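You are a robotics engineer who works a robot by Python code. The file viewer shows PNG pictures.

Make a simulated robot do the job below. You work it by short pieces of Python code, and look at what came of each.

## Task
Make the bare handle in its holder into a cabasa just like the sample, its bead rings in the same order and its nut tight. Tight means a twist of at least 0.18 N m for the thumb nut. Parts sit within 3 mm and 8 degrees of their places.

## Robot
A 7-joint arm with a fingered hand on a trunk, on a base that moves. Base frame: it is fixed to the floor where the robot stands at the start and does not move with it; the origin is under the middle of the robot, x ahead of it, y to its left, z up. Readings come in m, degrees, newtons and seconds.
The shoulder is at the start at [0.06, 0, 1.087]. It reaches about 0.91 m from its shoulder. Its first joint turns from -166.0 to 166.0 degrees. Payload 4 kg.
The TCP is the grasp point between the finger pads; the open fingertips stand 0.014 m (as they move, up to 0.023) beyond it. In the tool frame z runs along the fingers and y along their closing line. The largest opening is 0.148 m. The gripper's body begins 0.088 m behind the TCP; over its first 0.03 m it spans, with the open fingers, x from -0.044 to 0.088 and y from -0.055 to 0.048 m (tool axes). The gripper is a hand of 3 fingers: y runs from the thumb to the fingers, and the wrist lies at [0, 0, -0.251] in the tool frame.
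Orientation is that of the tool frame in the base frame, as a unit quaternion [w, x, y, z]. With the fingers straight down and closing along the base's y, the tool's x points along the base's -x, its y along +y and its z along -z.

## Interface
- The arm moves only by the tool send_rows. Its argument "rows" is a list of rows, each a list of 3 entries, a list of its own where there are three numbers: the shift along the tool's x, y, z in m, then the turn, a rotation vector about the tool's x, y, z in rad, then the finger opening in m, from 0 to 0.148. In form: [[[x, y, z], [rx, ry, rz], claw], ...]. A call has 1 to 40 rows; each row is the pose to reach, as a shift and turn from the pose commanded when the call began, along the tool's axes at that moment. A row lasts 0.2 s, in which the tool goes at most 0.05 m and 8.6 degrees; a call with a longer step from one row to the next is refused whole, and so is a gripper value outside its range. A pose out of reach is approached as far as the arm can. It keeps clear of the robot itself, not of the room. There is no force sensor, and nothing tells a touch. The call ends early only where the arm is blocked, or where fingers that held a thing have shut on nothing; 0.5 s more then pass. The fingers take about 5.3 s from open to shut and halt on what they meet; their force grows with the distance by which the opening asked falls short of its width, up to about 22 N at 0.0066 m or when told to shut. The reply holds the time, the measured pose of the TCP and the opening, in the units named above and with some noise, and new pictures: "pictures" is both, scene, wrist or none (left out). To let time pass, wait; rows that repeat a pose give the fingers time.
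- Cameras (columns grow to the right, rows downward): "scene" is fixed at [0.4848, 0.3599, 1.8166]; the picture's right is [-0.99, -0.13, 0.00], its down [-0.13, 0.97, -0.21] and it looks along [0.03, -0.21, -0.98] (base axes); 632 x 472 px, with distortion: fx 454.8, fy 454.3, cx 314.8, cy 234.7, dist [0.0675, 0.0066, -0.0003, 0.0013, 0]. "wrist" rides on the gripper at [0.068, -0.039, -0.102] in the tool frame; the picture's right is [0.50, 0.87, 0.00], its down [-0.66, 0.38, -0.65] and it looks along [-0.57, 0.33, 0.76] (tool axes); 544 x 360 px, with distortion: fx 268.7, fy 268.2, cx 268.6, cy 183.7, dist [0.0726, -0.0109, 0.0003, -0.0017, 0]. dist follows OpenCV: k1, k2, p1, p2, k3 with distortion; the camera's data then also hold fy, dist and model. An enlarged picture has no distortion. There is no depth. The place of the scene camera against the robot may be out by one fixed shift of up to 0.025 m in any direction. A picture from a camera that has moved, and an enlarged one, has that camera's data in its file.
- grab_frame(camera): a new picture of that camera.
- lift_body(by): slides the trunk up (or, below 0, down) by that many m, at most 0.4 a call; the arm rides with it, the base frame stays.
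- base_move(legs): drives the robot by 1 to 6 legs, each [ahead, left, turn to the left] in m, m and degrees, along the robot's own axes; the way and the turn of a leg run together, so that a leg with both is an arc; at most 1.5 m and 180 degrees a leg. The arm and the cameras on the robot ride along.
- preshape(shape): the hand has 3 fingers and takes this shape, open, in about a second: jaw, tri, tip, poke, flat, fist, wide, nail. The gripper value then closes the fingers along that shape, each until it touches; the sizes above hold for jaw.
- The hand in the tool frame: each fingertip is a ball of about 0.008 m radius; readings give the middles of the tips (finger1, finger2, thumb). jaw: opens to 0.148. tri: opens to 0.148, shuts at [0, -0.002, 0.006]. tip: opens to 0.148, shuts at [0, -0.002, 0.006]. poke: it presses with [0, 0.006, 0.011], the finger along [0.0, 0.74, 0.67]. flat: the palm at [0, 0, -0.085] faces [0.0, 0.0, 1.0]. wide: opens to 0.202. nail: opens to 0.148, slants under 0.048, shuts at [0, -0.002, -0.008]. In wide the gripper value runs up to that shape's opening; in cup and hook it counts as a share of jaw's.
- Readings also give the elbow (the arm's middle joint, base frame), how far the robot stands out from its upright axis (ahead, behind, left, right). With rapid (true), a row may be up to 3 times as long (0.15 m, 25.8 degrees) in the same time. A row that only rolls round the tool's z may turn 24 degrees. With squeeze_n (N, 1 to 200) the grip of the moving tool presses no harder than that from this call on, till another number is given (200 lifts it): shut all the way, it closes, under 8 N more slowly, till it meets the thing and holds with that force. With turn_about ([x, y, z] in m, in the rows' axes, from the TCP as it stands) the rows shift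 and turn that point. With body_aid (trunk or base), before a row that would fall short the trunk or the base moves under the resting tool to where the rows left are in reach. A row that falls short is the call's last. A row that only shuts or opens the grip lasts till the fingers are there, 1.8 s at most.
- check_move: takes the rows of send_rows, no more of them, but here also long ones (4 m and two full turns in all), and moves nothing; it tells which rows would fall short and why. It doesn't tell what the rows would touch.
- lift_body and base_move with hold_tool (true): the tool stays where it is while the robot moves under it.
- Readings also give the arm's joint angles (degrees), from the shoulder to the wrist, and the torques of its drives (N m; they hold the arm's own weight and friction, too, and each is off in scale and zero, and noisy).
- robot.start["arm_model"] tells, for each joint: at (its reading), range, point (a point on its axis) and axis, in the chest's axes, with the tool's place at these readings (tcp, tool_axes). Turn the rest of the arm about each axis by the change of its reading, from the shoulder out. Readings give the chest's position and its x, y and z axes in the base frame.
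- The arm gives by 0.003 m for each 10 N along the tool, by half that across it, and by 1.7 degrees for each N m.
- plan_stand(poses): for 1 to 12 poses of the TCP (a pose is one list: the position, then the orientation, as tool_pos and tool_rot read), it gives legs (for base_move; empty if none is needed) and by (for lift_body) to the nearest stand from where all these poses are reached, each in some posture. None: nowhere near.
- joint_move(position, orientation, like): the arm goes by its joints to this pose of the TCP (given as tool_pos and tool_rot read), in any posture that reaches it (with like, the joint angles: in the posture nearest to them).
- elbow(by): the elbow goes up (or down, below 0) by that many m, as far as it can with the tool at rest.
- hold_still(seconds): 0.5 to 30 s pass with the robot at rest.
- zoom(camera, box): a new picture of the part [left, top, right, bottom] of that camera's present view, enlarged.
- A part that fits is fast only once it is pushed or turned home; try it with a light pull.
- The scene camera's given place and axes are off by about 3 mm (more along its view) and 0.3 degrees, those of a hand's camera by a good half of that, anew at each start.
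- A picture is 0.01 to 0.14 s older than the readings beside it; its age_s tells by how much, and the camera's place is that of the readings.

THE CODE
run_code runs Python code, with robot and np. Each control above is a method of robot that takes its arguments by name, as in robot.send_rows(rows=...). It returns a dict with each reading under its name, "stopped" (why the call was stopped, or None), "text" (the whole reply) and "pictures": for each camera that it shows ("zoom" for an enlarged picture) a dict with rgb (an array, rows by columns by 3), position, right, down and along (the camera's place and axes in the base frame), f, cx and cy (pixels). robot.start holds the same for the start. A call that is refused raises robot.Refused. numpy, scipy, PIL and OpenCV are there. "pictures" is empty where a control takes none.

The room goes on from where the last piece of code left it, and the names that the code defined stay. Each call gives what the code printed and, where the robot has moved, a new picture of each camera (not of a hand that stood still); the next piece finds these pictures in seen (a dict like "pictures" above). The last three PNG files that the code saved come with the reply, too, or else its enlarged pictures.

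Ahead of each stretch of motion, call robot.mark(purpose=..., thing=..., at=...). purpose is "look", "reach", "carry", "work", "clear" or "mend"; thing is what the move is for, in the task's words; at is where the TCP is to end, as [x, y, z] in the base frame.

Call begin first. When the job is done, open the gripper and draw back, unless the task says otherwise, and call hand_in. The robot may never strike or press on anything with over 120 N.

Request:
begin()

```text
The code runs in /workdir/runs/start0.
time: 0.0
tool_pos: [0.3057, -0.1073, 1.165]
tool_rot: [0.0, 0.0, 1.0, 0.0]
grip_width: 0.1478
shape: jaw
fingertips: [[0.0706, 0.0403, 0.0055], [-0.0719, 0.0412, 0.006], [0.0002, -0.0814, 0.006]]
joint angles: [12.0, -16.2, -9.1, 113.3, -2.6, 82.7, -110.5]
joint torques: [-0.01, -3.37, 0.65, -6.35, -0.06, 0.0, 0.02]
elbow: [0.0025, 0.0078, 1.4196]
trunk travel left (down, up): [-0.522, 0.068]
robot x, y, heading: [0.0025, 0.0007, -0.1]
stands out: [0.388, 0.285, 0.328, 0.261]
chest position: [0.0008, -0.0007, 1.0863]
chest axes: [[1.0, 0.0, 0.0], [0.0, 1.0, 0.0], [0.0, 0.0, 1.0]]
at 0 s; pictures: scene, wrist
```

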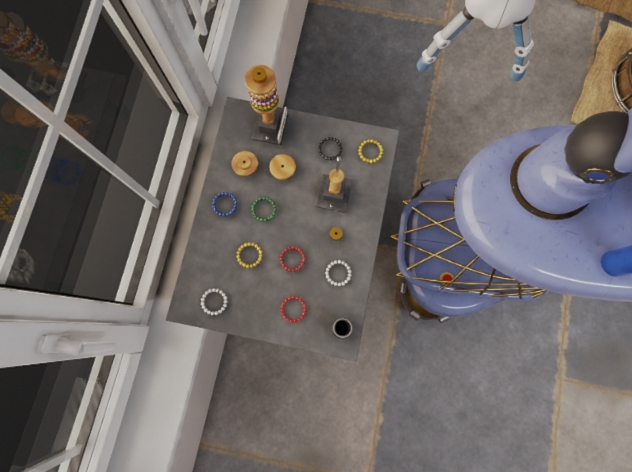

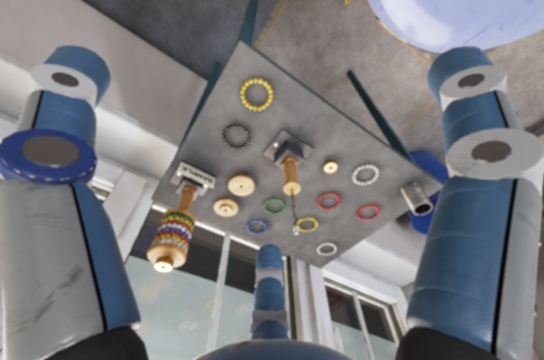

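```python
from PIL import Image
import cv2
print(robot.start.keys())
print(robot.start['arm_model'])
print({k:v for k,v in robot.start['pictures']['scene'].items() if k!='rgb'})
print({k:v for k,v in robot.start['pictures']['wrist'].items() if k!='rgb'})
Z={}
def zm(cam,box,name):
    r=robot.zoom(camera=cam,box=box); p=r['pictures']['zoom']; Z[name]=p
    Image.fromarray(p['rgb']).save(name+'.png'); print(name,p['rgb'].shape,{k:v for k,v in p.items() if k!='rgb'})
    return p
zm('scene',[215,55,325,155],'s_sample')
zm('scene',[290,130,400,250],'s_handle')
zm('wrist',[130,160,250,280],'w_sample')
```

```text
dict_keys(['stopped', 'text', 'time', 'tool_pos', 'tool_rot', 'grip_width', 'shape', 'fingertips', 'joint angles', 'joint torques', 'elbow', 'trunk travel left (down, up)', 'robot x, y, heading', 'stands out', 'chest position', 'chest axes', 'pictures', 'arm_model'])
{'at': [12.0, -16.18, -9.14, 113.26, -2.56, 82.74, -110.47], 'range': [[-164.0, 164.0], [-84.0, 118.0], [-147.0, 147.0], [2.0, 147.0], [-164.0, 164.0], [-115.0, 115.0], [-172.0, 172.0]], 'point': [[0.06, 0.0, -0.1617], [0.06, -0.0001, 0.0002], [0.0325, 0.0058, 0.0972], [0.0009, 0.0066, 0.3335], [0.1009, -0.0325, 0.3566], [0.3052, -0.1087, 0.3288], [0.3052, -0.1087, 0.2588]], 'axis': [[0.0, 0.0, -1.0], [0.2079, 0.9781, 0.0], [-0.2725, 0.0579, 0.9604], [0.3546, 0.934, 0.0443], [0.9294, -0.3468, -0.1265], [0.3496, 0.9369, 0.0001], [0.0, 0.0001, -1.0]], 'slides': [False, False, False, False, False, False, False], 'tcp': [0.3052, -0.1087, 0.0781], 'tool_axes': [[-1.0, -0.0002, 0.0], [-0.0002, 1.0, 0.0001], [0.0, 0.0001, -1.0]]}
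{'position': array([0.4848, 0.3599, 1.8166]), 'right': array([-0.9916, -0.1294,  0.    ]), 'down': array([-0.1264,  0.9689, -0.2129]), 'along': array([ 0.0275, -0.2111, -0.9771]), 'f': 454.8, 'cx': 314.8, 'cy': 234.7, 'fy': 454.3, 'dist': array([ 0.0675,  0.0066, -0.0003,  0.0013,  0.    ]), 'model': 'radial', 'age_s': 0.017}
{'position': array([ 0.2382, -0.1483,  1.2671]), 'right': array([-4.999e-01,  8.660e-01, -4.000e-04]), 'down': array([0.6548, 0.3783, 0.6543]), 'along': array([ 0.5668,  0.3269, -0.7562]), 'f': 268.7, 'cx': 268.6, 'cy': 183.7, 'fy': 268.2, 'dist': array([ 0.0726, -0.0109,  0.0003, -0.0017,  0.    ]), 'model': 'radial', 'age_s': 0.021}
s_sample (472, 632, 3) {'position': array([0.4848, 0.3599, 1.8166]), 'right': array([-0.9916, -0.1294,  0.    ]), 'down': array([-0.1264,  0.9689, -0.2129]), 'along': array([ 0.0275, -0.2111, -0.9771]), 'f': 2179.3, 'cx': 529.8, 'cy': 852.5, 'age_s': 0.017}
s_handle (472, 632, 3) {'position': array([0.4848, 0.3599, 1.8166]), 'right': array([-0.9916, -0.1294,  0.    ]), 'down': array([-0.1264,  0.9689, -0.2129]), 'along': array([ 0.0275, -0.2111, -0.9771]), 'f': 1793.5, 'cx': 197.3, 'cy': 411.7, 'age_s': 0.017}
w_sample (358, 544, 3) {'position': array([ 0.2382, -0.1483,  1.2671]), 'right': array([-4.999e-01,  8.660e-01, -4.000e-04]), 'down': array([0.6548, 0.3783, 0.6543]), 'along': array([ 0.5668,  0.3269, -0.7562]), 'f': 807.7, 'cx': 503.5, 'cy': 71.2, 'age_s': 0.021}
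at 0 s; pictures: s_sample.png, s_handle.png, w_sample.png
```

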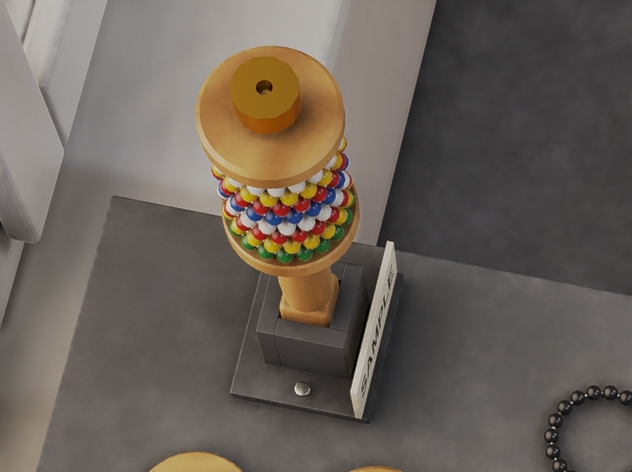

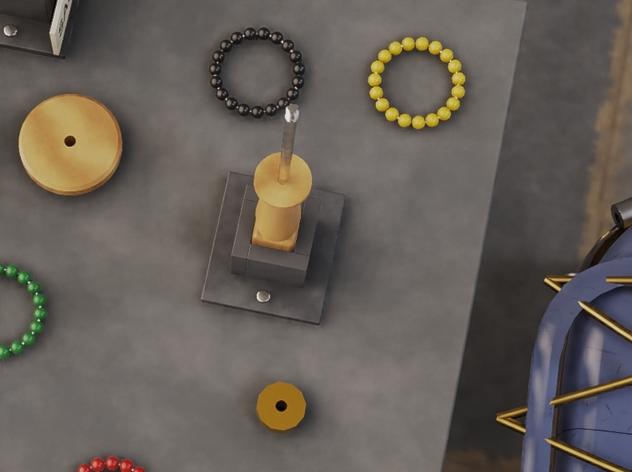

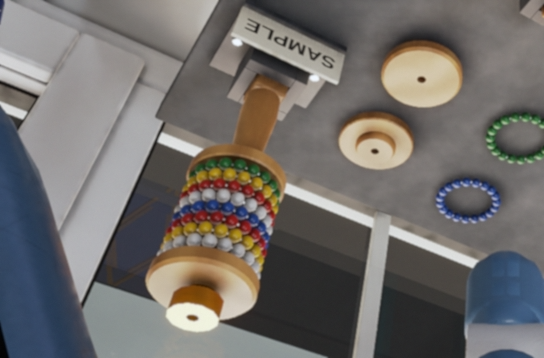

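```python
zm('scene',[222,138,306,192],'s_discs')
zm('wrist',[200,160,290,230],'w_discs')
zm('wrist',[140,200,210,280],'w_sample2')
```

```text
s_discs (472, 632, 3) {'position': array([0.4848, 0.3599, 1.8166]), 'right': array([-0.9916, -0.1294,  0.    ]), 'down': array([-0.1264,  0.9689, -0.2129]), 'along': array([ 0.0275, -0.2111, -0.9771]), 'f': 3430.4, 'cx': 698.1, 'cy': 761.0, 'age_s': 0.017}
w_discs (358, 544, 3) {'position': array([ 0.2382, -0.1483,  1.2671]), 'right': array([-4.999e-01,  8.660e-01, -4.000e-04]), 'down': array([0.6548, 0.3783, 0.6543]), 'along': array([ 0.5668,  0.3269, -0.7562]), 'f': 1376.6, 'cx': 391.7, 'cy': 121.4, 'age_s': 0.021}
w_sample2 (358, 544, 3) {'position': array([ 0.2382, -0.1483,  1.2671]), 'right': array([-4.999e-01,  8.660e-01, -4.000e-04]), 'down': array([0.6548, 0.3783, 0.6543]), 'along': array([ 0.5668,  0.3269, -0.7562]), 'f': 1216.4, 'cx': 688.5, 'cy': -72.7, 'age_s': 0.021}
at 0 s; pictures: s_discs.png, w_discs.png, w_sample2.png
```

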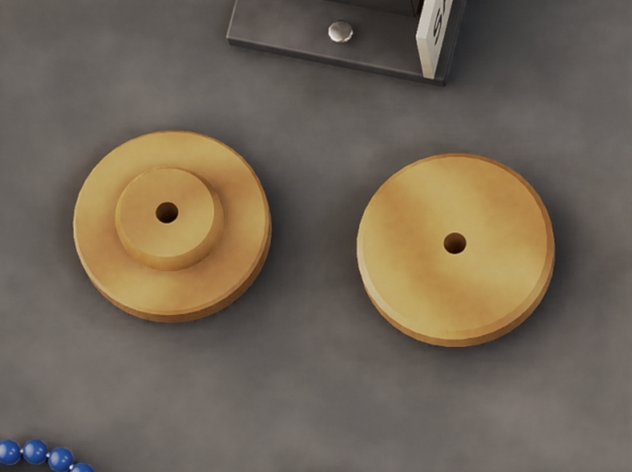

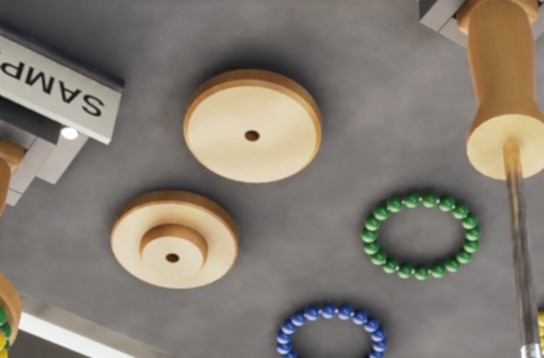

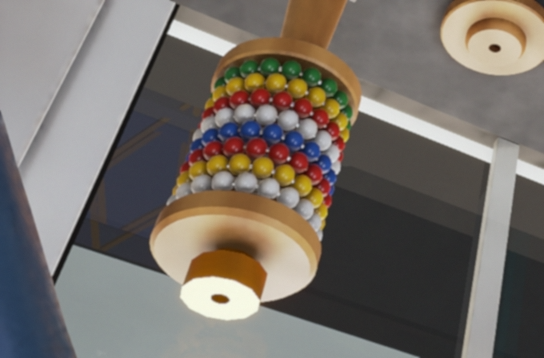

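```python
zm('scene',[270,240,380,350],'s_tube')
zm('wrist',[345,150,445,230],'w_tube')
zm('wrist',[240,120,350,245],'w_handle')
```

```text
s_tube (472, 632, 3) {'position': array([0.4848, 0.3599, 1.8166]), 'right': array([-0.9916, -0.1294,  0.    ]), 'down': array([-0.1264,  0.9689, -0.2129]), 'along': array([ 0.0275, -0.2111, -0.9771]), 'f': 1959.2, 'cx': 272.2, 'cy': -22.9, 'age_s': 0.017}
w_tube (358, 544, 3) {'position': array([ 0.2382, -0.1483,  1.2671]), 'right': array([-4.999e-01,  8.660e-01, -4.000e-04]), 'down': array([0.6548, 0.3783, 0.6543]), 'along': array([ 0.5668,  0.3269, -0.7562]), 'f': 1209.1, 'cx': -286.1, 'cy': 150.9, 'age_s': 0.021}
w_handle (358, 544, 3) {'position': array([ 0.2382, -0.1483,  1.2671]), 'right': array([-4.999e-01,  8.660e-01, -4.000e-04]), 'down': array([0.6548, 0.3783, 0.6543]), 'along': array([ 0.5668,  0.3269, -0.7562]), 'f': 772.4, 'cx': 196.5, 'cy': 182.5, 'age_s': 0.021}
at 0 s; pictures: s_tube.png, w_tube.png, w_handle.png
```

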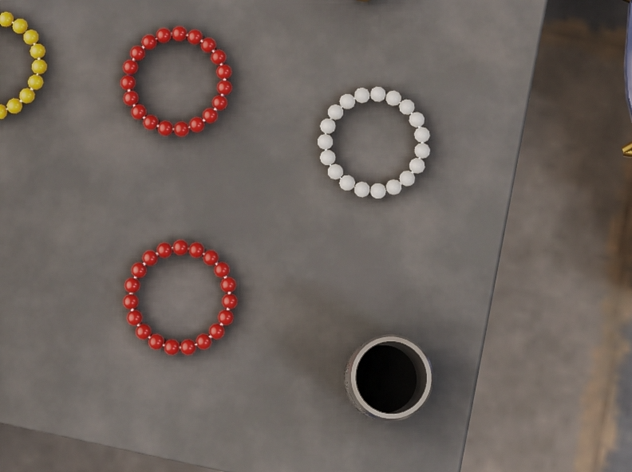

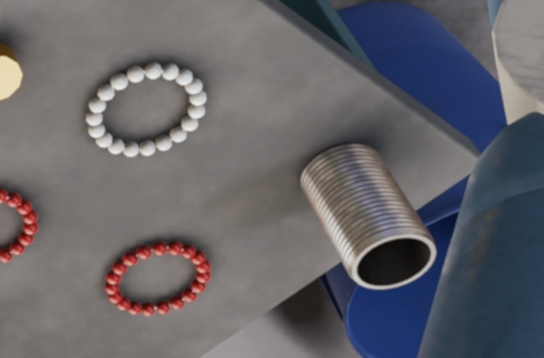

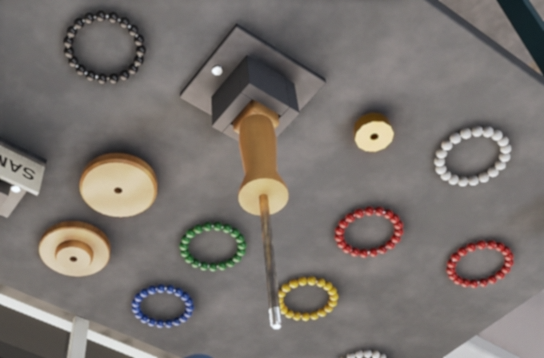

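```python
from scipy.spatial.transform import Rotation as Rot
from scipy.optimize import least_squares
def camR(p): 
    R=np.array([p['right'],p['down'],p['along']],float)
    u,s,vt=np.linalg.svd(R); return u@vt
def ray(p,uv):
    uv=np.array(uv,float).reshape(-1,2)
    K=np.array([[p['f'],0,p['cx']],[0,p.get('fy',p['f']),p['cy']],[0,0,1.]])
    d=np.array(p.get('dist',np.zeros(5)),float)
    n=cv2.undistortPoints(uv.reshape(-1,1,2),K,d).reshape(-1,2)
    v=np.c_[n,np.ones(len(n))]@camR(p)
    return v/np.linalg.norm(v,axis=1)[:,None]
def proj(p,X,shift=0):
    X=np.array(X,float).reshape(-1,3)
    c=(X-p['position']-shift)@camR(p).T
    K=np.array([[p['f'],0,p['cx']],[0,p.get('fy',p['f']),p['cy']],[0,0,1.]])
    d=np.array(p.get('dist',np.zeros(5)),float)
    return cv2.projectPoints(c,np.zeros(3),np.zeros(3),K,d)[0].reshape(-1,2)
def onz(p,uv,z,shift=0):
    r=ray(p,uv); o=p['position']+shift
    return o+r*((z-o[2])/r[:,2])[:,None]
def tri(obs):
    A=np.zeros((3,3));b=np.zeros(3);L=[]
    for o in obs:
        p,uv=o[:2]; s=o[2] if len(o)>2 else 0
        r=ray(p,uv)[0]; M=np.eye(3)-np.outer(r,r); A+=M;b+=M@(p['position']+s);L.append((M,p['position']+s))
    X=np.linalg.solve(A,b)
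    return X,[round(float(np.linalg.norm(M@(X-o))),4) for M,o in L]
np.set_printoptions(precision=4,suppress=True,linewidth=160)
C={'plainhole':[('s_discs',(455,243)),('w_discs',(252,135.5))],
'bosshole':[('s_discs',(167,212)),('w_discs',(172.5,258))],
'nut':[('s_handle',(281,406)),('w_handle',(374,137))],
'rodtip':[('s_handle',(292,110)),('w_handle',(276,325))],
'rodbase':[('s_handle',(284,180)),('w_handle',(264,196))],
'screw':[('s_handle',(263.5,296)),None],
'black':[('s_handle',(257,72)),('w_handle',(105,47))],
'white1':[('s_tube',(374,142.5)),('w_tube',(146.5,110))],
'red2':[('s_tube',(180.5,297.5)),('w_tube',(158,278))],
'red1':[('s_tube',(177,81.5)),('w_handle',(370,232))],
'tubetop':[('s_tube',(391,377)),('w_tube',(394,260))],
'samplenut':[('s_sample',(264,87)),('w_sample2',(220,298.5))],
}
for k,v in C.items():
    if v[1] is None: continue
    print(k,*tri([(Z[a],uv) for a,uv in v]))
zm('scene',[400,0,550,100],'s_hand')
zm('scene',[190,180,320,330],'s_rings')
```

```text
plainhole [ 0.6071 -0.0052  0.8247] [0.0005, 0.0005]
bosshole [ 0.696  -0.0036  0.8235] [0.0012, 0.0012]
nut [0.4678 0.1345 0.8222] [0.002, 0.002]
rodtip [0.4821 0.0385 1.023 ] [0.0004, 0.0004]
rodbase [0.4815 0.0387 0.9273] [0.0006, 0.0006]
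black [ 0.5042 -0.0665  0.8145] [0.0004, 0.0004]
white1 [0.4518 0.2208 0.8079] [0.0024, 0.0024]
red2 [0.5398 0.3123 0.8055] [0.0021, 0.0021]
red1 [0.5562 0.2029 0.808 ] [0.0012, 0.0012]
tubetop [0.4331 0.339  0.8675] [0.0029, 0.0029]
samplenut [ 0.6514 -0.1039  1.0297] [0.0031, 0.0031]
s_hand (472, 632, 3) {'position': array([0.4848, 0.3599, 1.8166]), 'right': array([-0.9916, -0.1294,  0.    ]), 'down': array([-0.1264,  0.9689, -0.2129]), 'along': array([ 0.0275, -0.2111, -0.9771]), 'f': 1969.0, 'cx': -360.8, 'cy': 1013.8, 'age_s': 0.017}
s_rings (472, 632, 3) {'position': array([0.4848, 0.3599, 1.8166]), 'right': array([-0.9916, -0.1294,  0.    ]), 'down': array([-0.1264,  0.9689, -0.2129]), 'along': array([ 0.0275, -0.2111, -0.9771]), 'f': 1434.4, 'cx': 503.7, 'cy': 172.3, 'age_s': 0.017}
at 0 s; pictures: s_hand.png, s_rings.png
```

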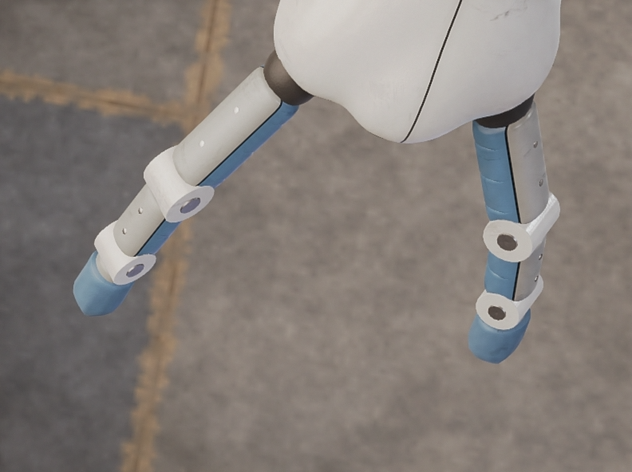

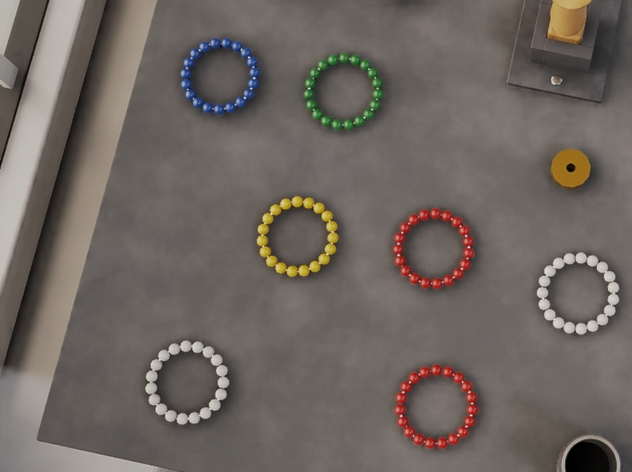

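```python
S0=robot.start['pictures']['scene']; W0=robot.start['pictures']['wrist']
rs={'yellowA':((370.5,151),(256,95)),'black':((330.5,148),(237,136)),'blue':((224,204),(258,226)),'green':((264,209),(274,205)),
'yellowB':((249.5,255),(307,224)),'red1':((293,259),(329,201)),'white1':((338.5,273),(365,174)),'red2':((293.5,309),(368,212)),'white2':((214.5,301.5),(327,249))}
def zq(cam,box):
    return robot.zoom(camera=cam,box=[int(round(b)) for b in box])['pictures']['zoom']
RZ={}
for k,(s,w) in rs.items():
    RZ[k]=(zq('scene',[s[0]-52,s[1]-39,s[0]+52,s[1]+39]),zq('wrist',[w[0]-45,w[1]-30,w[0]+45,w[1]+30]))
def crop(p,r=120):
    h,w=p['rgb'].shape[:2]; return p['rgb'][h//2-r:h//2+r,w//2-r:w//2+r]
im=np.vstack([np.hstack([crop(RZ[k][i]) for k in list(rs)[j:j+5]]+([np.zeros((240,240,3),np.uint8)] if j else [])) for j in (0,5) for i in (0,1)])
Image.fromarray(im).save('rings.png')
def R_of(q): return Rot.from_quat([q[1],q[2],q[3],q[0]]).as_matrix()
tp=np.array(robot.start['tool_pos']);tr=R_of(robot.start['tool_rot'])
tips=tp+np.array(robot.start['fingertips'])@tr.T
print(tips,proj(Z['s_hand'],tips),proj(W0,tips))
```

```text
[[ 0.2351 -0.067   1.1595]
 [ 0.3776 -0.0661  1.159 ]
 [ 0.3055 -0.1887  1.159 ]] [[461.2951 356.3954]
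 [ 74.8357 314.2182]
 [289.3207  49.7908]] [[457.4212  74.4888]
 [270.7788 257.9375]
 [ 88.7303  74.1153]]
at 0 s; pictures: rings.png
```

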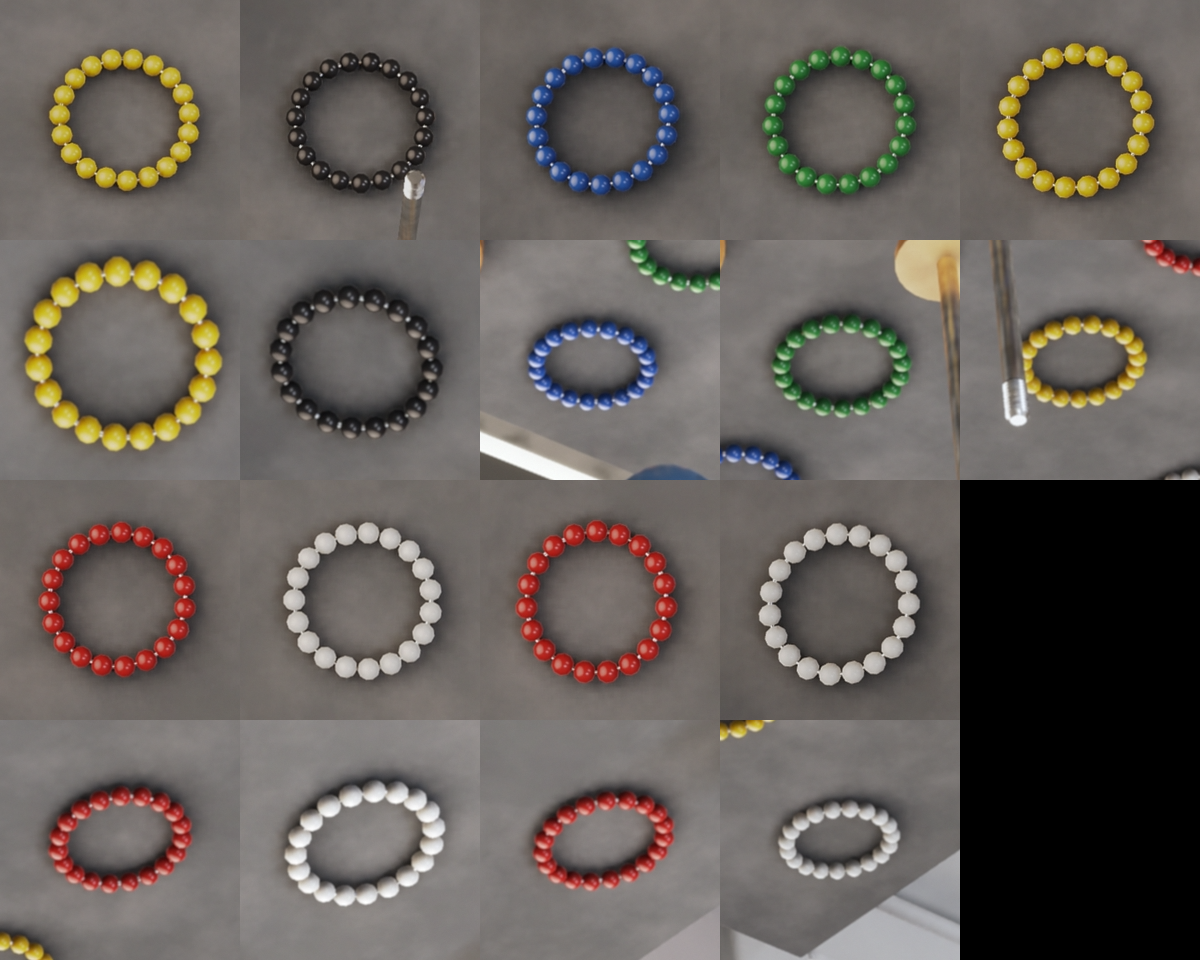

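```python
def cmask(rgb,k):
    h=cv2.cvtColor(rgb,cv2.COLOR_RGB2HSV).astype(int);H,S,V=h[...,0],h[...,1],h[...,2]
    if k.startswith('yellow'): return (H>18)&(H<35)&(S>120)&(V>70)
    if k.startswith('red'): return ((H<8)|(H>170))&(S>90)&(V>55)
    if k.startswith('blue'): return (H>100)&(H<125)&(S>70)&(V>45)
    if k.startswith('green'): return (H>45)&(H<85)&(S>70)&(V>35)
    if k.startswith('white'): return (S<40)&(V>160)
    if k.startswith('black'): return V<45
def ringfit(p,k,z,c0,shift=0,rmax=0.04):
    m=cmask(p['rgb'],k); v,u=np.nonzero(m)
    P=onz(p,np.c_[u,v],z,shift)[:,:2]; c=np.array(c0[:2],float); r=0.025
    for it in range(4):
        d=np.linalg.norm(P-c,axis=1); s=(d<rmax) if it<1 else (abs(d-r)<0.008)
        Q=P[s]
        f=least_squares(lambda x:np.linalg.norm(Q-x[:2],axis=1)-x[2],[*c,r]); c=f.x[:2];r=f.x[2]
    d=np.linalg.norm(Q-c,axis=1)
    return np.r_[c,z],r,np.percentile(d,[0.5,99.5])
obs={}
for k in rs:
    o=[]
    for p in RZ[k]:
        h,w=p['rgb'].shape[:2]
        c0=onz(p,[w/2,h/2],0.81)[0]
        c,r,pc=ringfit(p,k,0.81,c0); o.append((p,proj(p,c)[0],r)); print(k,c,round(r,4),pc)
    obs[k]=o
def res(x,pr=False):
    s=x[:3];z=x[3];dr=Rot.from_rotvec(x[4:7]).as_matrix();dw=Rot.from_rotvec(x[7:10]).as_matrix();out=[]
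    def hit(p,uv,z,s,R):
        r=R@ray(p,uv)[0];o=p['position']+s;return o+r*(z-o[2])/r[2]
    for k,o in obs.items():
        a=hit(o[0][0],o[0][1],z,s,dr);b=hit(o[1][0],o[1][1],z,0,dw);out+=list((a-b)[:2]/0.0005)
        if pr:print(k,a,b)
    for k,v in C.items():
        if v[1] is None or k in obs: continue
        r1=dr@ray(Z[v[0][0]],v[0][1])[0];r2=dw@ray(Z[v[1][0]],v[1][1])[0];n=np.cross(r1,r2);n/=np.linalg.norm(n)
        out.append(n@(S0['position']+s-W0['position'])/0.0007)
        if pr:
            t=np.linalg.lstsq(np.c_[r1,-r2],W0['position']-S0['position']-s,rcond=None)[0];print(k,S0['position']+s+r1*t[0],out[-1]*0.0007)
    for t,uv in zip(tips[:2],[(493,338),(97,292)]):
        out+=list((hit(Z['s_hand'],uv,t[2],s,dr)-t)[:2]/0.002)
    out+=list(x[4:7]/np.radians(0.3))+list(x[7:10]/np.radians(0.18))+list(s/0.02)
    return np.array(out)
f=least_squares(res,[0,0,0,0.81,0,0,0,0,0,0]);print(f.x,f.cost,np.sqrt(np.diag(np.linalg.inv(f.jac.T@f.jac))));print(res(f.x,True))
```

```text
yellowA [ 0.4092 -0.0747  0.81  ] 0.0253 [0.0209 0.0294]
yellowA [ 0.4136 -0.0713  0.81  ] 0.0246 [0.0204 0.0286]
black [ 0.5042 -0.0681  0.81  ] 0.0251 [0.0212 0.0293]
black [ 0.5053 -0.0663  0.81  ] 0.0244 [0.0203 0.0288]
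blue [0.7275 0.0977 0.81  ] 0.0252 [0.0211 0.0293]
blue [0.7239 0.0968 0.81  ] 0.0247 [0.0197 0.0294]
green [0.6367 0.0977 0.81  ] 0.0252 [0.0213 0.0291]
green [0.6352 0.0966 0.81  ] 0.0246 [0.0201 0.0289]
yellowB [0.6526 0.2075 0.81  ] 0.0253 [0.0211 0.0293]
yellowB [0.6505 0.2041 0.81  ] 0.0245 [0.0198 0.0293]
red1 [0.5556 0.2036 0.81  ] 0.0252 [0.0211 0.0292]
red1 [0.5564 0.1999 0.81  ] 0.0247 [0.0197 0.0294]
white1 [0.4501 0.222  0.81  ] 0.0253 [0.0216 0.0289]
white1 [0.4544 0.219  0.81  ] 0.0247 [0.0207 0.0287]
red2 [0.5381 0.3135 0.81  ] 0.0252 [0.0211 0.0292]
red2 [0.5392 0.3068 0.81  ] 0.0246 [0.0193 0.0298]
white2 [0.7127 0.3194 0.81  ] 0.0254 [0.0218 0.0288]
white2 [0.7118 0.3147 0.81  ] 0.0249 [0.0207 0.0289]
[ 0.0025 -0.0042 -0.0196  0.8032  0.0005 -0.002   0.0007 -0.0043  0.0011  0.0003] 16.935684393240525 [0.0033 0.004  0.0051 0.0039 0.0029 0.0031 0.0028 0.0017 0.0015 0.0026]
yellowA [ 0.415  -0.0727  0.8032] [ 0.4155 -0.0722  0.8032]
black [ 0.5087 -0.0663  0.8032] [ 0.5084 -0.0671  0.8032]
blue [0.7292 0.0975 0.8032] [0.7288 0.0977 0.8032]
green [0.6395 0.0974 0.8032] [0.6392 0.0975 0.8032]
yellowB [0.6551 0.2058 0.8032] [0.6541 0.2058 0.8032]
red1 [0.5594 0.2019 0.8032] [0.5592 0.2017 0.8032]
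white1 [0.4552 0.2201 0.8032] [0.4561 0.221  0.8032]
red2 [0.542  0.3104 0.8032] [0.5415 0.3093 0.8032]
white2 [0.7145 0.3164 0.8032] [0.7155 0.3171 0.8032]
plainhole [ 0.6107 -0.0046  0.8177] -0.00040421559214129865
bosshole [ 0.6986 -0.0031  0.8179] -0.0002338999364029684
nut [0.471  0.1349 0.8159] -0.0004748615617750148
rodtip [0.4862 0.0407 1.0176] -0.00035721312468709767
rodbase [0.4856 0.0401 0.9206] -0.00010638142997690399
tubetop [0.4359 0.3368 0.8644] 0.0004064561658964234
samplenut [ 0.6543 -0.1021  1.025 ] 0.0001274518085057871
[-0.9125 -1.0222  0.7714  1.6583  0.6865 -0.4581  0.4954 -0.2448  1.9599 -0.0051  0.336   0.4437 -1.7126 -1.8709  1.0636  2.1489 -2.0861 -1.3171 -0.5775
 -0.3341 -0.6784 -0.5103 -0.152   0.5807  0.1821  0.4514  0.1968  0.1052 -0.4307  0.0955 -0.3867  0.1405 -1.3824  0.3506  0.1004  0.1261 -0.2099 -0.9807]
at 0 s; pictures: none, as the robot has not moved
```

```python
SH=f.x[:3].copy()
for i in range(4):
    r=robot.grab_frame(camera='wrist'); p=r['pictures']['wrist']; print({k:v for k,v in r.items() if k not in('pictures','text')},p['position'],p['along'])
print(r['text'])
def Rz(deg): return Rot.from_euler('z',deg,degrees=True).as_matrix()
R0=np.diag([-1.,1,-1])
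def RY(yaw): return Rz(yaw)@R0
def q_of(R):
    q=Rot.from_matrix(R).as_quat(); return [q[3],q[0],q[1],q[2]]
POS={'yellowA':(0.415,-0.0725),'blue':(0.729,0.0976),'green':(0.6393,0.0975),'yellowB':(0.6546,0.2058),'red1':(0.5593,0.2018),'white1':(0.4556,0.2205),'red2':(0.5418,0.31),'white2':(0.715,0.3167),
'top':(0.6107,-0.0046),'bottom':(0.6986,-0.0031),'nut':(0.471,0.1349),'tube':(0.4359,0.3368)}
poses=[[*v,0.815,*q_of(RY(-60))] for v in POS.values()]
r=robot.plan_stand(poses=poses);print(r['text'])
print(onz(S0,[[399,131],[358,361],[166,320],[227,97]],0.799,SH))
print(onz(S0,[[390,237],[400,240],[455,205]],0.3,SH),onz(S0,[[455,205]],1.0,SH))
zm('scene',[370,100,632,340],'s_robot');zm('wrist',[0,20,180,200],'w_f');zm('wrist',[200,220,340,360],'w_f2')
```

```text
{'stopped': None, 'taken': ''} [ 0.2382 -0.1483  1.2671] [ 0.5668  0.3269 -0.7562]
{'stopped': None, 'taken': ''} [ 0.2382 -0.1483  1.2671] [ 0.5668  0.3269 -0.7562]
{'stopped': None, 'taken': ''} [ 0.2382 -0.1483  1.2671] [ 0.5668  0.3269 -0.7562]
{'stopped': None, 'taken': ''} [ 0.2382 -0.1483  1.2671] [ 0.5668  0.3269 -0.7562]
taken
legs: [[0.15, 0.15, 0.0]]
by: -0.1
[[ 0.3518 -0.1328  0.799 ]
 [ 0.3901  0.3986  0.799 ]
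 [ 0.8071  0.3668  0.799 ]
 [ 0.7666 -0.1662  0.799 ]]
[[ 0.2782  0.0075  0.3   ]
 [ 0.2441  0.0134  0.3   ]
 [ 0.0715 -0.1315  0.3   ]] [[0.266  0.0963 1.    ]]
s_robot (472, 632, 3) {'position': array([0.4848, 0.3599, 1.8166]), 'right': array([-0.9916, -0.1294,  0.    ]), 'down': array([-0.1264,  0.9689, -0.2129]), 'along': array([ 0.0275, -0.2111, -0.9771]), 'f': 899.7, 'cx': 12.0, 'cy': 264.7, 'age_s': 0.017}
w_f (358, 544, 3) {'position': array([ 0.2382, -0.1483,  1.2671]), 'right': array([-0.4999,  0.866 , -0.0004]), 'down': array([0.6548, 0.3783, 0.6543]), 'along': array([ 0.5668,  0.3269, -0.7562]), 'f': 549.5, 'cx': 557.1, 'cy': 325.2, 'age_s': 0.021}
w_f2 (358, 544, 3) {'position': array([ 0.2382, -0.1483,  1.2671]), 'right': array([-0.4999,  0.866 , -0.0004]), 'down': array([0.6548, 0.3783, 0.6543]), 'along': array([ 0.5668,  0.3269, -0.7562]), 'f': 710.3, 'cx': 268.0, 'cy': -95.6, 'age_s': 0.021}
at 0 s; pictures: scene, wrist, s_robot.png, w_f.png, w_f2.png
```

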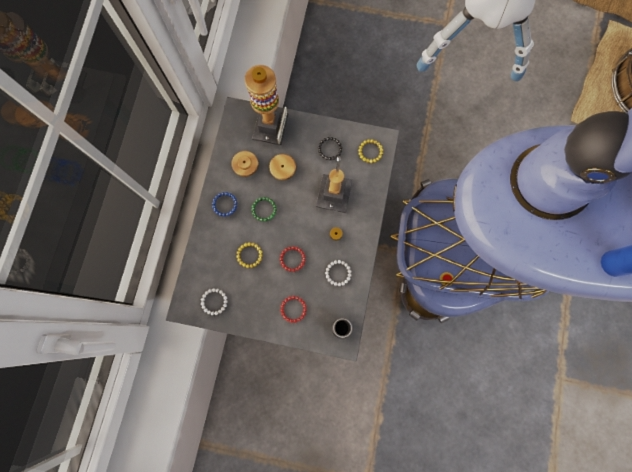

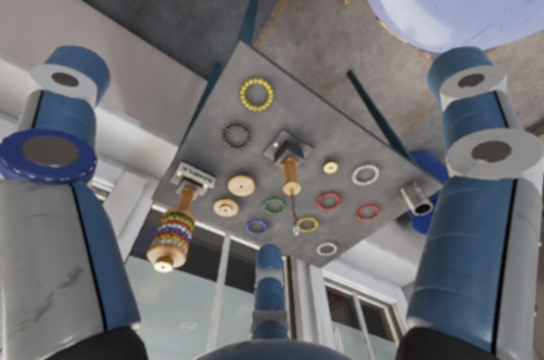

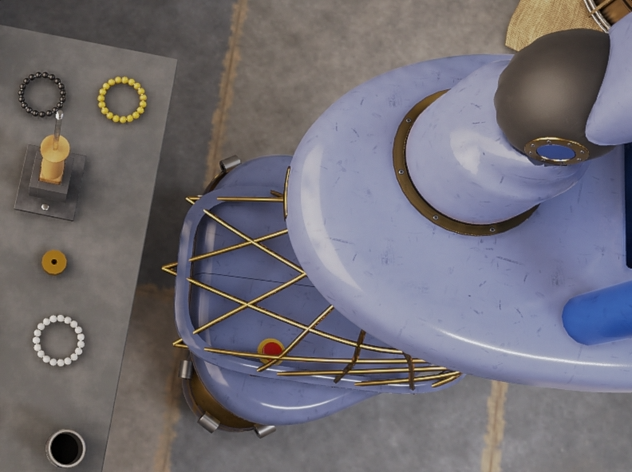

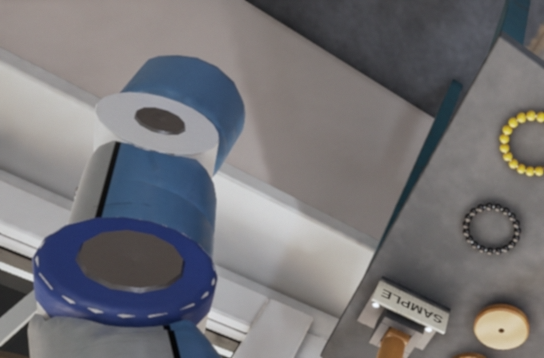

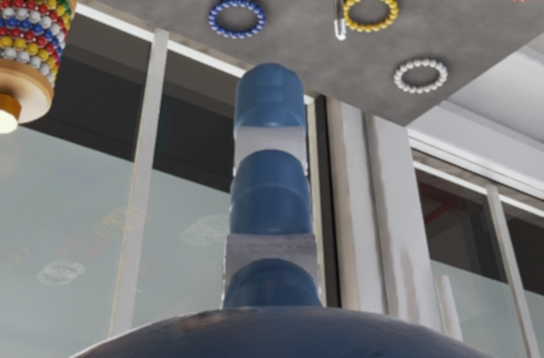

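```python
AM=robot.start['arm_model']
def fk(q,chest=np.array([0,0,1.087]),full=False):
    R=np.eye(3);t=np.zeros(3);pts=[]
    for i in range(7):
        p=np.array(AM['point'][i]);a=np.array(AM['axis'][i]);a=a/np.linalg.norm(a)
        pts.append(R@p+t+chest)
        Ri=Rot.from_rotvec(a*np.radians(q[i]-AM['at'][i])).as_matrix()
        t=t+R@(p-Ri@p);R=R@Ri
    out=(R@np.array(AM['tcp'])+t+chest,R@np.array(AM['tool_axes']).T)
    return out+(np.array(pts),) if full else out
CP=np.array([0.3052,-0.1087,1.165]);CR=R0.copy()
def rel(p,R,g,P0=None,Rr=None):
    P0=CP if P0 is None else P0;Rr=CR if Rr is None else Rr
    return [[float(v) for v in Rr.T@(np.array(p)-P0)],[float(v) for v in Rot.from_matrix(Rr.T@R).as_rotvec()],float(g)]
for b in [(0.03,0.13),(0.05,0.13),(0.07,0.14)]:
    for k in ['white2','bottom','blue','yellowA','tube']:
        p=np.r_[np.array(POS[k])-b,1.06];p2=p.copy();p2[2]=0.812
        r=robot.check_move(rows=[rel(p,RY(-90),0.08),rel(p2,RY(-90),0.08)])
        print(b,k,r['text'])
print(r)
q=np.array(AM['at']);q[6]+=10;print(Rot.from_matrix(fk(q)[1]@R0.T).as_rotvec())
```

```text
(0.03, 0.13) white2 would fall short: row 1, 2 (row 1: the arm is stretched; short by 0.032 m and 6.0 degrees; another posture of the arm reaches the last pose; with body_aid the robot looks for a place from which the rows are in reach)
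fingertips at the last pose, as now bent (base frame): [[0.726, 0.258, 0.806], [0.726, 0.116, 0.806], [0.603, 0.187, 0.806]]
(0.03, 0.13) bottom every row is in reach
fingertips at the last pose, as now bent (base frame): [[0.71, -0.062, 0.806], [0.71, -0.204, 0.806], [0.587, -0.133, 0.806]]
(0.03, 0.13) blue would fall short: row 1 (row 1: the arm is stretched; short by 0.016 m and 3.0 degrees; another posture of the arm reaches the last pose; with body_aid the robot looks for a place from which the rows are in reach)
fingertips at the last pose, as now bent (base frame): [[0.74, 0.039, 0.806], [0.74, -0.103, 0.806], [0.617, -0.032, 0.806]]
(0.03, 0.13) yellowA every row is in reach
fingertips at the last pose, as now bent (base frame): [[0.426, -0.131, 0.806], [0.426, -0.273, 0.806], [0.303, -0.202, 0.806]]
(0.03, 0.13) tube every row is in reach
fingertips at the last pose, as now bent (base frame): [[0.447, 0.278, 0.806], [0.447, 0.136, 0.806], [0.324, 0.207, 0.806]]
(0.05, 0.13) white2 would fall short: row 1 (row 1: the arm is stretched; short by 0.009 m and 2.0 degrees; another posture of the arm reaches the last pose; with body_aid the robot looks for a place from which the rows are in reach)
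fingertips at the last pose, as now bent (base frame): [[0.706, 0.258, 0.806], [0.706, 0.116, 0.806], [0.583, 0.187, 0.806]]
(0.05, 0.13) bottom every row is in reach
fingertips at the last pose, as now bent (base frame): [[0.69, -0.062, 0.806], [0.69, -0.204, 0.806], [0.567, -0.133, 0.806]]
(0.05, 0.13) blue every row is in reach
fingertips at the last pose, as now bent (base frame): [[0.72, 0.039, 0.806], [0.72, -0.103, 0.806], [0.597, -0.032, 0.806]]
(0.05, 0.13) yellowA every row is in reach
fingertips at the last pose, as now bent (base frame): [[0.406, -0.131, 0.806], [0.406, -0.273, 0.806], [0.283, -0.202, 0.806]]
(0.05, 0.13) tube every row is in reach
fingertips at the last pose, as now bent (base frame): [[0.427, 0.278, 0.806], [0.427, 0.136, 0.806], [0.304, 0.207, 0.806]]
(0.07, 0.14) white2 every row is in reach
fingertips at the last pose, as now bent (base frame): [[0.686, 0.248, 0.806], [0.686, 0.106, 0.806], [0.563, 0.177, 0.806]]
(0.07, 0.14) bottom every row is in reach
fingertips at the last pose, as now bent (base frame): [[0.67, -0.072, 0.806], [0.67, -0.214, 0.806], [0.547, -0.143, 0.806]]
(0.07, 0.14) blue every row is in reach
fingertips at the last pose, as now bent (base frame): [[0.7, 0.029, 0.806], [0.7, -0.113, 0.806], [0.577, -0.042, 0.806]]
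(0.07, 0.14) yellowA every row is in reach
fingertips at the last pose, as now bent (base frame): [[0.386, -0.141, 0.806], [0.386, -0.283, 0.806], [0.263, -0.212, 0.806]]
(0.07, 0.14) tube every row is in reach
fingertips at the last pose, as now bent (base frame): [[0.407, 0.268, 0.806], [0.407, 0.126, 0.806], [0.284, 0.197, 0.806]]
{'stopped': None, 'text': 'every row is in reach\nfingertips at the last pose, as now bent (base frame): [[0.407, 0.268, 0.806], [0.407, 0.126, 0.806], [0.284, 0.197, 0.806]]', 'every row is in reach': '', 'fingertips at the last pose, as now bent (base frame)': [[0.407, 0.268, 0.806], [0.407, 0.126, 0.806], [0.284, 0.197, 0.806]], 'pictures': {}}
[ 0.0001  0.     -0.1743]
at 0 s; pictures: scene, wrist
```

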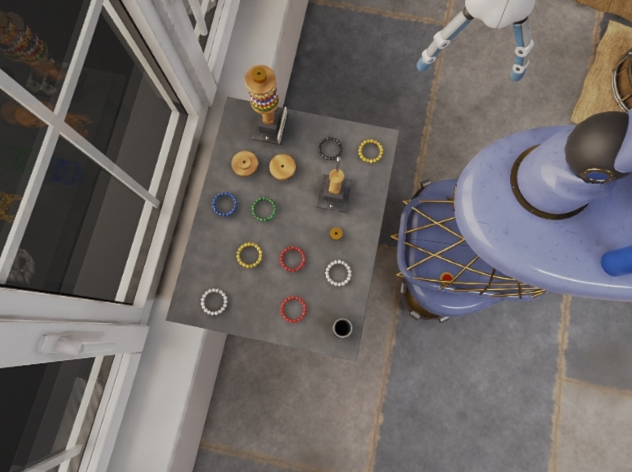

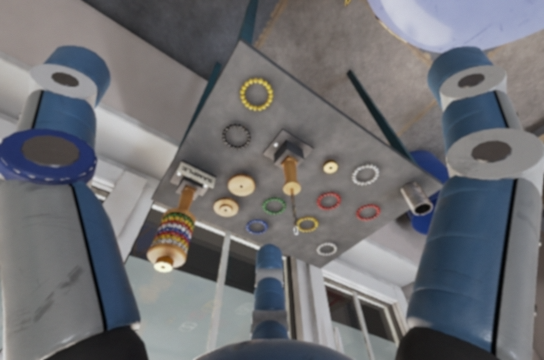

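```python
robot.mark(purpose='reach',thing='lower wooden disc of the cabasa',at=[0.365,0.041,1.165])
r=robot.base_move(legs=[[0.06,0.15,0]]);print(r['text'])
LAST=r
w=robot.grab_frame(camera='wrist')['pictures']['wrist'];print({k:v for k,v in w.items() if k!='rgb'})
W1=w
zm('scene',[330,0,560,200],'s_hand')
```

```text
time: 1.8
tool_pos: [0.3651, 0.0425, 1.1645]
tool_rot: [0.0, 0.0, 1.0, 0.0]
grip_width: 0.1478
shape: jaw
fingertips: [[0.0706, 0.0403, 0.0055], [-0.0719, 0.0412, 0.006], [0.0002, -0.0814, 0.006]]
joint angles: [12.0, -16.2, -9.1, 113.3, -2.6, 82.7, -110.5]
joint torques: [0.0, -3.26, 0.54, -6.29, -0.03, 0.01, -0.05]
elbow: [0.0602, 0.1568, 1.4197]
trunk travel left (down, up): [-0.522, 0.068]
robot x, y, heading: [0.0603, 0.1509, -0.1]
stands out: [0.388, 0.342, 0.328, 0.288]
chest position: [0.061, 0.1507, 1.0859]
chest axes: [[1.0, 0.0, 0.0001], [0.0, 1.0, 0.0001], [-0.0001, -0.0001, 1.0]]
{'position': array([0.2969, 0.0029, 1.2649]), 'right': array([-0.4993,  0.8665, -0.0003]), 'down': array([0.6561, 0.3784, 0.6529]), 'along': array([ 0.5659,  0.3257, -0.7575]), 'f': 268.7, 'cx': 268.6, 'cy': 183.7, 'fy': 268.2, 'dist': array([ 0.0726, -0.0109,  0.0003, -0.0017,  0.    ]), 'model': 'radial', 'age_s': 0.047}
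s_hand (472, 632, 3) {'position': array([0.4848, 0.3599, 1.8166]), 'right': array([-0.9916, -0.1294,  0.    ]), 'down': array([-0.1264,  0.9689, -0.2129]), 'along': array([ 0.0275, -0.2111, -0.9771]), 'f': 1091.9, 'cx': 10.1, 'cy': 553.8, 'age_s': 0.043}
at 2 s; pictures: scene, wrist, s_hand.png
```

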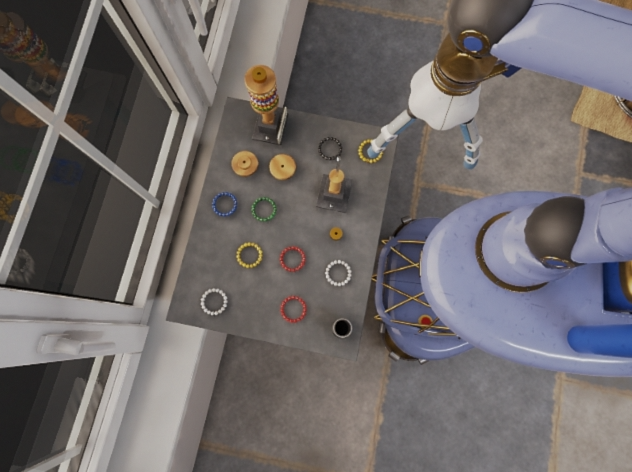

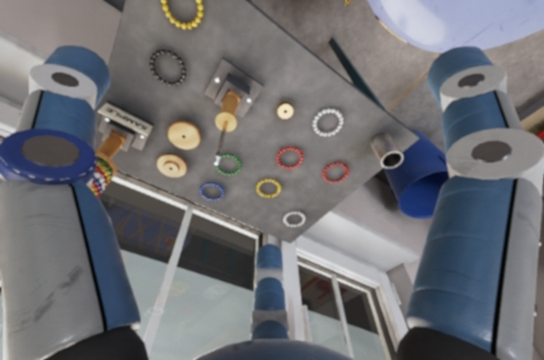

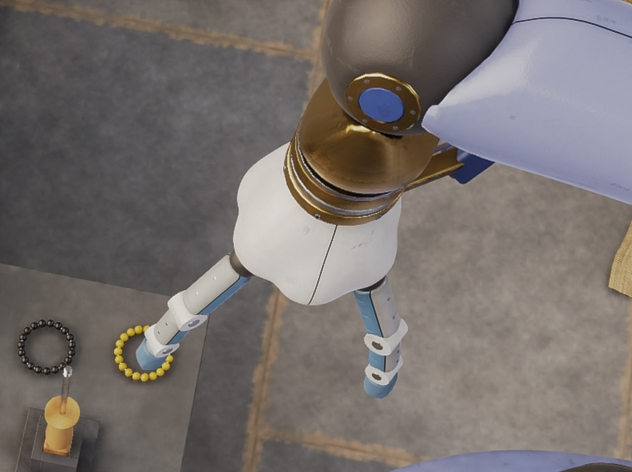

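```python
import time
def mosaic(n=3,cam='wrist',W=544,H=360):
    f0=268.7 if cam=='wrist' else 454.8
    F=f0*n; w,h=W*n,H*n; cx,cy=w/2,h/2
    acc=np.zeros((h,w,3),np.float32);wt=np.zeros((h,w),np.float32)
    for i in range(n):
        for j in range(n):
            b=[max(0,i*W/n-4),max(0,j*H/n-3),min(W,(i+1)*W/n+4),min(H,(j+1)*H/n+3)]
            p=zq(cam,b); s=F/p['f']
            M=np.array([[s,0,cx-s*p['cx']],[0,s,cy-s*p['cy']]])
            hh,ww=p['rgb'].shape[:2]
            m=np.minimum.outer(np.minimum(np.arange(hh),np.arange(hh)[::-1]),np.minimum(np.arange(ww),np.arange(ww)[::-1])).astype(np.float32)+0.01
            mm=cv2.warpAffine(m,M,(w,h))
            acc+=cv2.warpAffine(p['rgb'].astype(np.float32),M,(w,h),flags=cv2.INTER_CUBIC,borderMode=cv2.BORDER_REPLICATE)*mm[...,None];wt+=mm
    o={k:p[k] for k in('position','right','down','along')}
    o.update(rgb=np.clip(acc/np.maximum(wt,1e-6)[...,None],0,255).astype(np.uint8),f=F,cx=cx,cy=cy)
    return o
V={}
def snap(name,save=True):
    p=mosaic(); p['CP']=CP.copy();p['CR']=CR.copy();p['read']={k:v for k,v in LAST.items() if k not in('pictures','text')};V[name]=p
    if save: Image.fromarray(p['rgb']).save(name+'.png')
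    return p
CP=np.array([0.3652,0.0421,1.1645]);CR=R0.copy()
t=time.time();snap('v1');print(time.time()-t)
```

```text
7.676202297210693
at 2 s; pictures: v1.png
```

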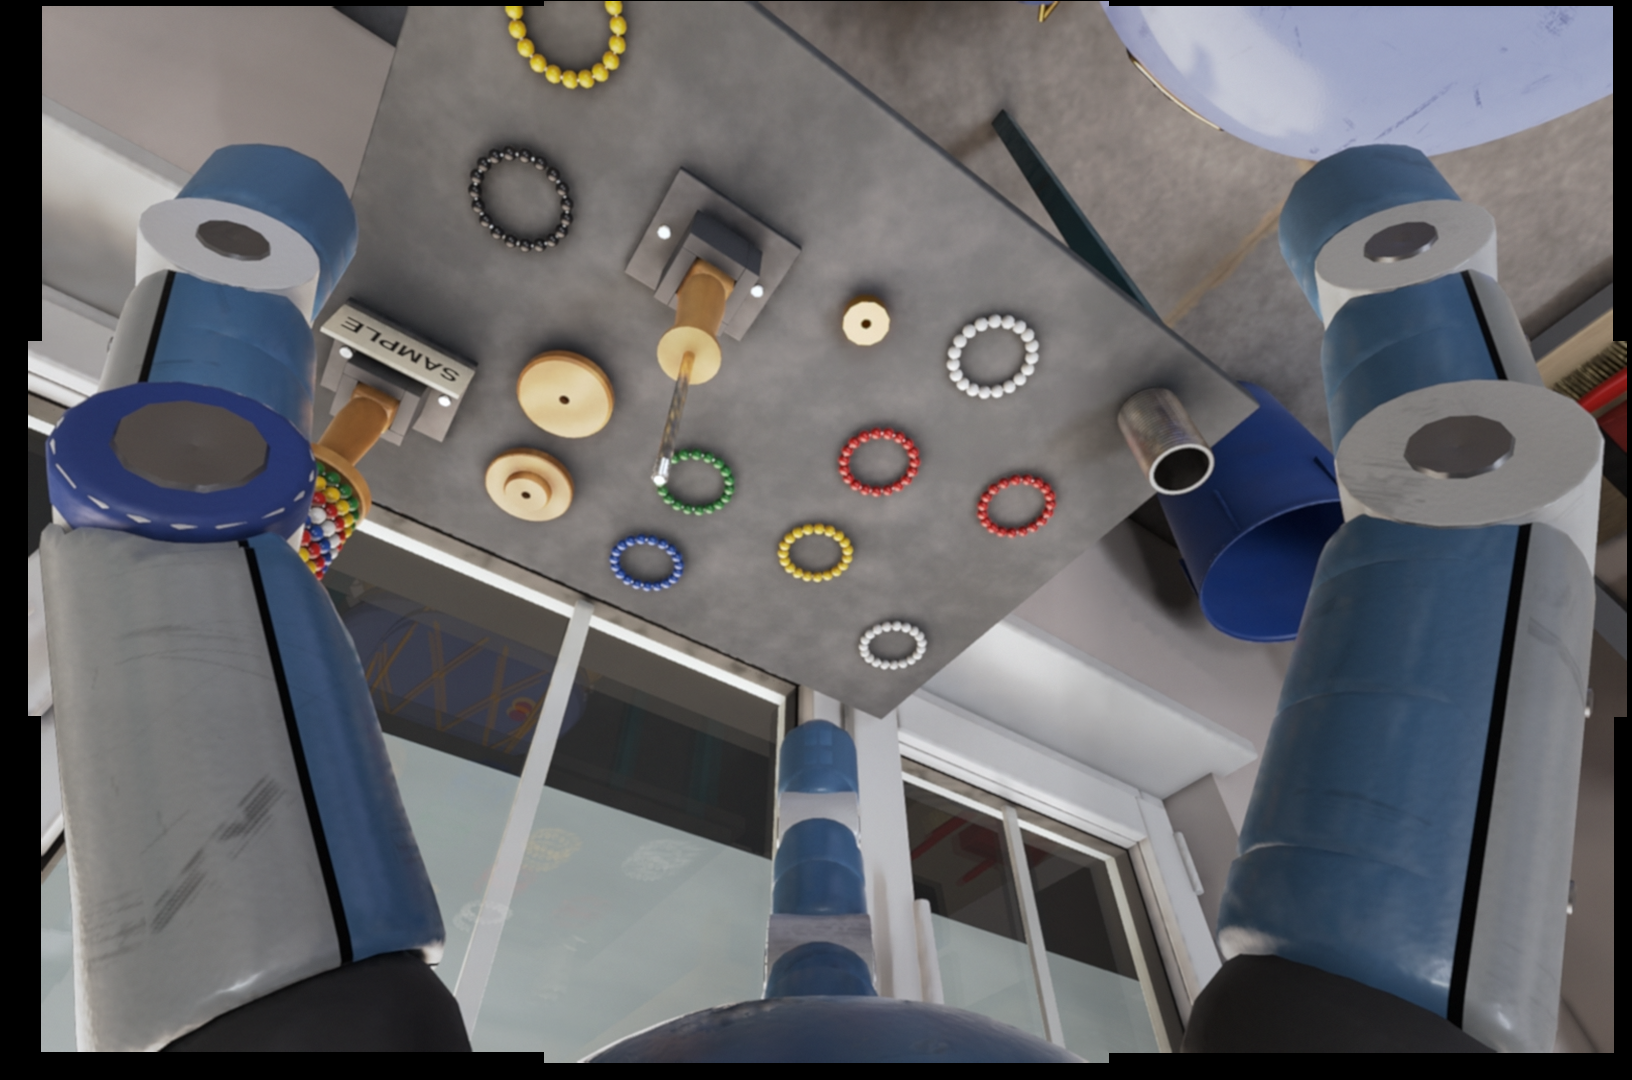

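```python
from scipy.ndimage import gaussian_filter1d
CY=0.0;CG=0.148;LOG=[]
def plan(wps,yaw=None,v=0.22,acc=0.5,blend=0.02,w=38.,vend=None,slow=0.0,vstart=None,slow0=0.0):
    "wps: list of xyz; yaw: final yaw or list per waypoint. returns list of (pos,yaw)"
    P=np.array([CP]+[np.array(x,float) for x in wps]);seg=np.linalg.norm(np.diff(P,axis=0),axis=1)
    if yaw is None: yaw=CY
    if np.isscalar(yaw):
        s=np.r_[0,np.cumsum(seg)];Y=CY+(yaw-CY)*(s/s[-1] if s[-1]>1e-6 else np.linspace(0,1,len(s)))
    else: Y=np.r_[CY,yaw]
    seg=np.maximum(np.maximum(seg,np.abs(np.diff(Y))/w*v),1e-6);s=np.r_[0,np.cumsum(seg)]
    N=1500;u=np.linspace(0,s[-1],N);ds=u[1]
    Q=np.c_[[np.interp(u,s,c) for c in np.c_[P,Y].T]].T
    if len(wps)>1 and blend>0:
        sg=blend/ds;k=min(N-1,int(4*sg)+1)
        E=np.vstack([2*Q[0]-Q[k:0:-1],Q,2*Q[-1]-Q[-2:-k-2:-1]]);Q2=gaussian_filter1d(E,sg,axis=0,mode='nearest')[k:k+N];Q2[0]=Q[0];Q2[-1]=Q[-1];Q=Q2
    vm=np.full(N,float(v))
    if vend: vm[u>s[-1]-slow]=vend
    if vstart: vm[u<slow0]=vstart
    vm[0]=vm[-1]=0
    for i in range(1,N): vm[i]=min(vm[i],np.sqrt(vm[i-1]**2+2*acc*ds))
    for i in range(N-2,-1,-1): vm[i]=min(vm[i],np.sqrt(vm[i+1]**2+2*acc*ds))
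    t=np.r_[0,np.cumsum(2*ds/(vm[1:]+vm[:-1]))];n=max(1,int(np.ceil(t[-1]/0.2)))
    tt=np.linspace(0,t[-1],n+1)[1:]
    return np.c_[[np.interp(tt,t,c) for c in Q.T]].T
TILT=np.eye(3)
def run(Q,g=None,quiet=False,**kw):
    global CP,CR,CY,CG,LAST
    Q=np.array(Q,float)
    G=np.full(len(Q),CG if g is None else g) if (g is None or np.isscalar(g)) else np.array(g)
    for a in range(0,len(Q),40):
        rows=[rel(q[:3],TILT@RY(q[3]),gg) for q,gg in zip(Q[a:a+40],G[a:a+40])]
        r=robot.send_rows(rows=rows,**kw);LAST=r
        q=Q[a:a+40][-1];CP=q[:3].copy();CY=float(q[3]);CR=TILT@RY(CY);CG=float(G[a:a+40][-1])
        e=np.array(r['tool_pos'])-CP;er=np.degrees(Rot.from_matrix(R_of(r['tool_rot'])@CR.T).as_rotvec())
        LOG.append((CP.copy(),CY,e,er,r['joint angles'],r['joint torques']))
        if not quiet or r['stopped']:
            print('t',r['time'],'cmd',CP,round(CY,1),'err mm',np.round(e*1000,1),'deg',np.round(er,2),'grip',r['grip_width'],'stopped',r['stopped'])
            print('  tips',r['fingertips'],'q',r['joint angles'],'tau',r['joint torques'],'elbow',r['elbow'],'chest',r['chest position'])
        extra=[k for k in r if k not in robot.start]
        if extra: print('EXTRA',{k:r[k] for k in extra})
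        if r['stopped'] or np.linalg.norm(e)>0.008:
            print(r['text']);raise RuntimeError('stopped')
    return r
def go(wps,yaw=None,g=None,quiet=False,squeeze_n=None,**kw):
    k2={} if squeeze_n is None else {'squeeze_n':squeeze_n}
    return run(plan(wps,yaw,**kw),g,quiet,**k2)
robot.mark(purpose='reach',thing='lower wooden disc of the cabasa',at=[0.6986,-0.003,0.82])
Q=plan([[0.486,0.04,1.085]],-45);print(Q)
run(Q,np.linspace(0.148,0.1,len(Q)+1)[1:])
snap('v2')
```

```text
[[  0.369    0.042    1.162   -1.4064]
 [  0.3803   0.0418   1.1546  -5.6255]
 [  0.398    0.0415   1.1429 -12.2133]
 [  0.4164   0.0412   1.1308 -19.0711]
 [  0.4348   0.0409   1.1187 -25.9289]
 [  0.4532   0.0406   1.1066 -32.7867]
 [  0.4709   0.0403   1.0949 -39.3745]
 [  0.4822   0.0401   1.0875 -43.5936]
 [  0.486    0.04     1.085  -45.    ]]
t 4.1 cmd [0.486 0.04  1.085] -45.0 err mm [ 0.3  0.5 -0.3] deg [ 0.02 -0.26 -0.13] grip 0.1032 stopped None
  tips [[0.0511, 0.0297, 0.0058], [-0.0511, 0.0289, 0.006], [0.0007, -0.0605, 0.0055]] q [12.4, 5.3, -4.9, 106.0, 0.6, 68.6, -62.3] tau [0.23, -9.14, 0.19, -5.94, -0.03, -0.05, -0.04] elbow [0.1845, 0.1324, 1.418] chest [0.0611, 0.1505, 1.0859]
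EXTRA {"joints allow a turn about the tool's z of": [230.0, -110.0]}
at 4 s; pictures: scene, wrist, v2.png
```

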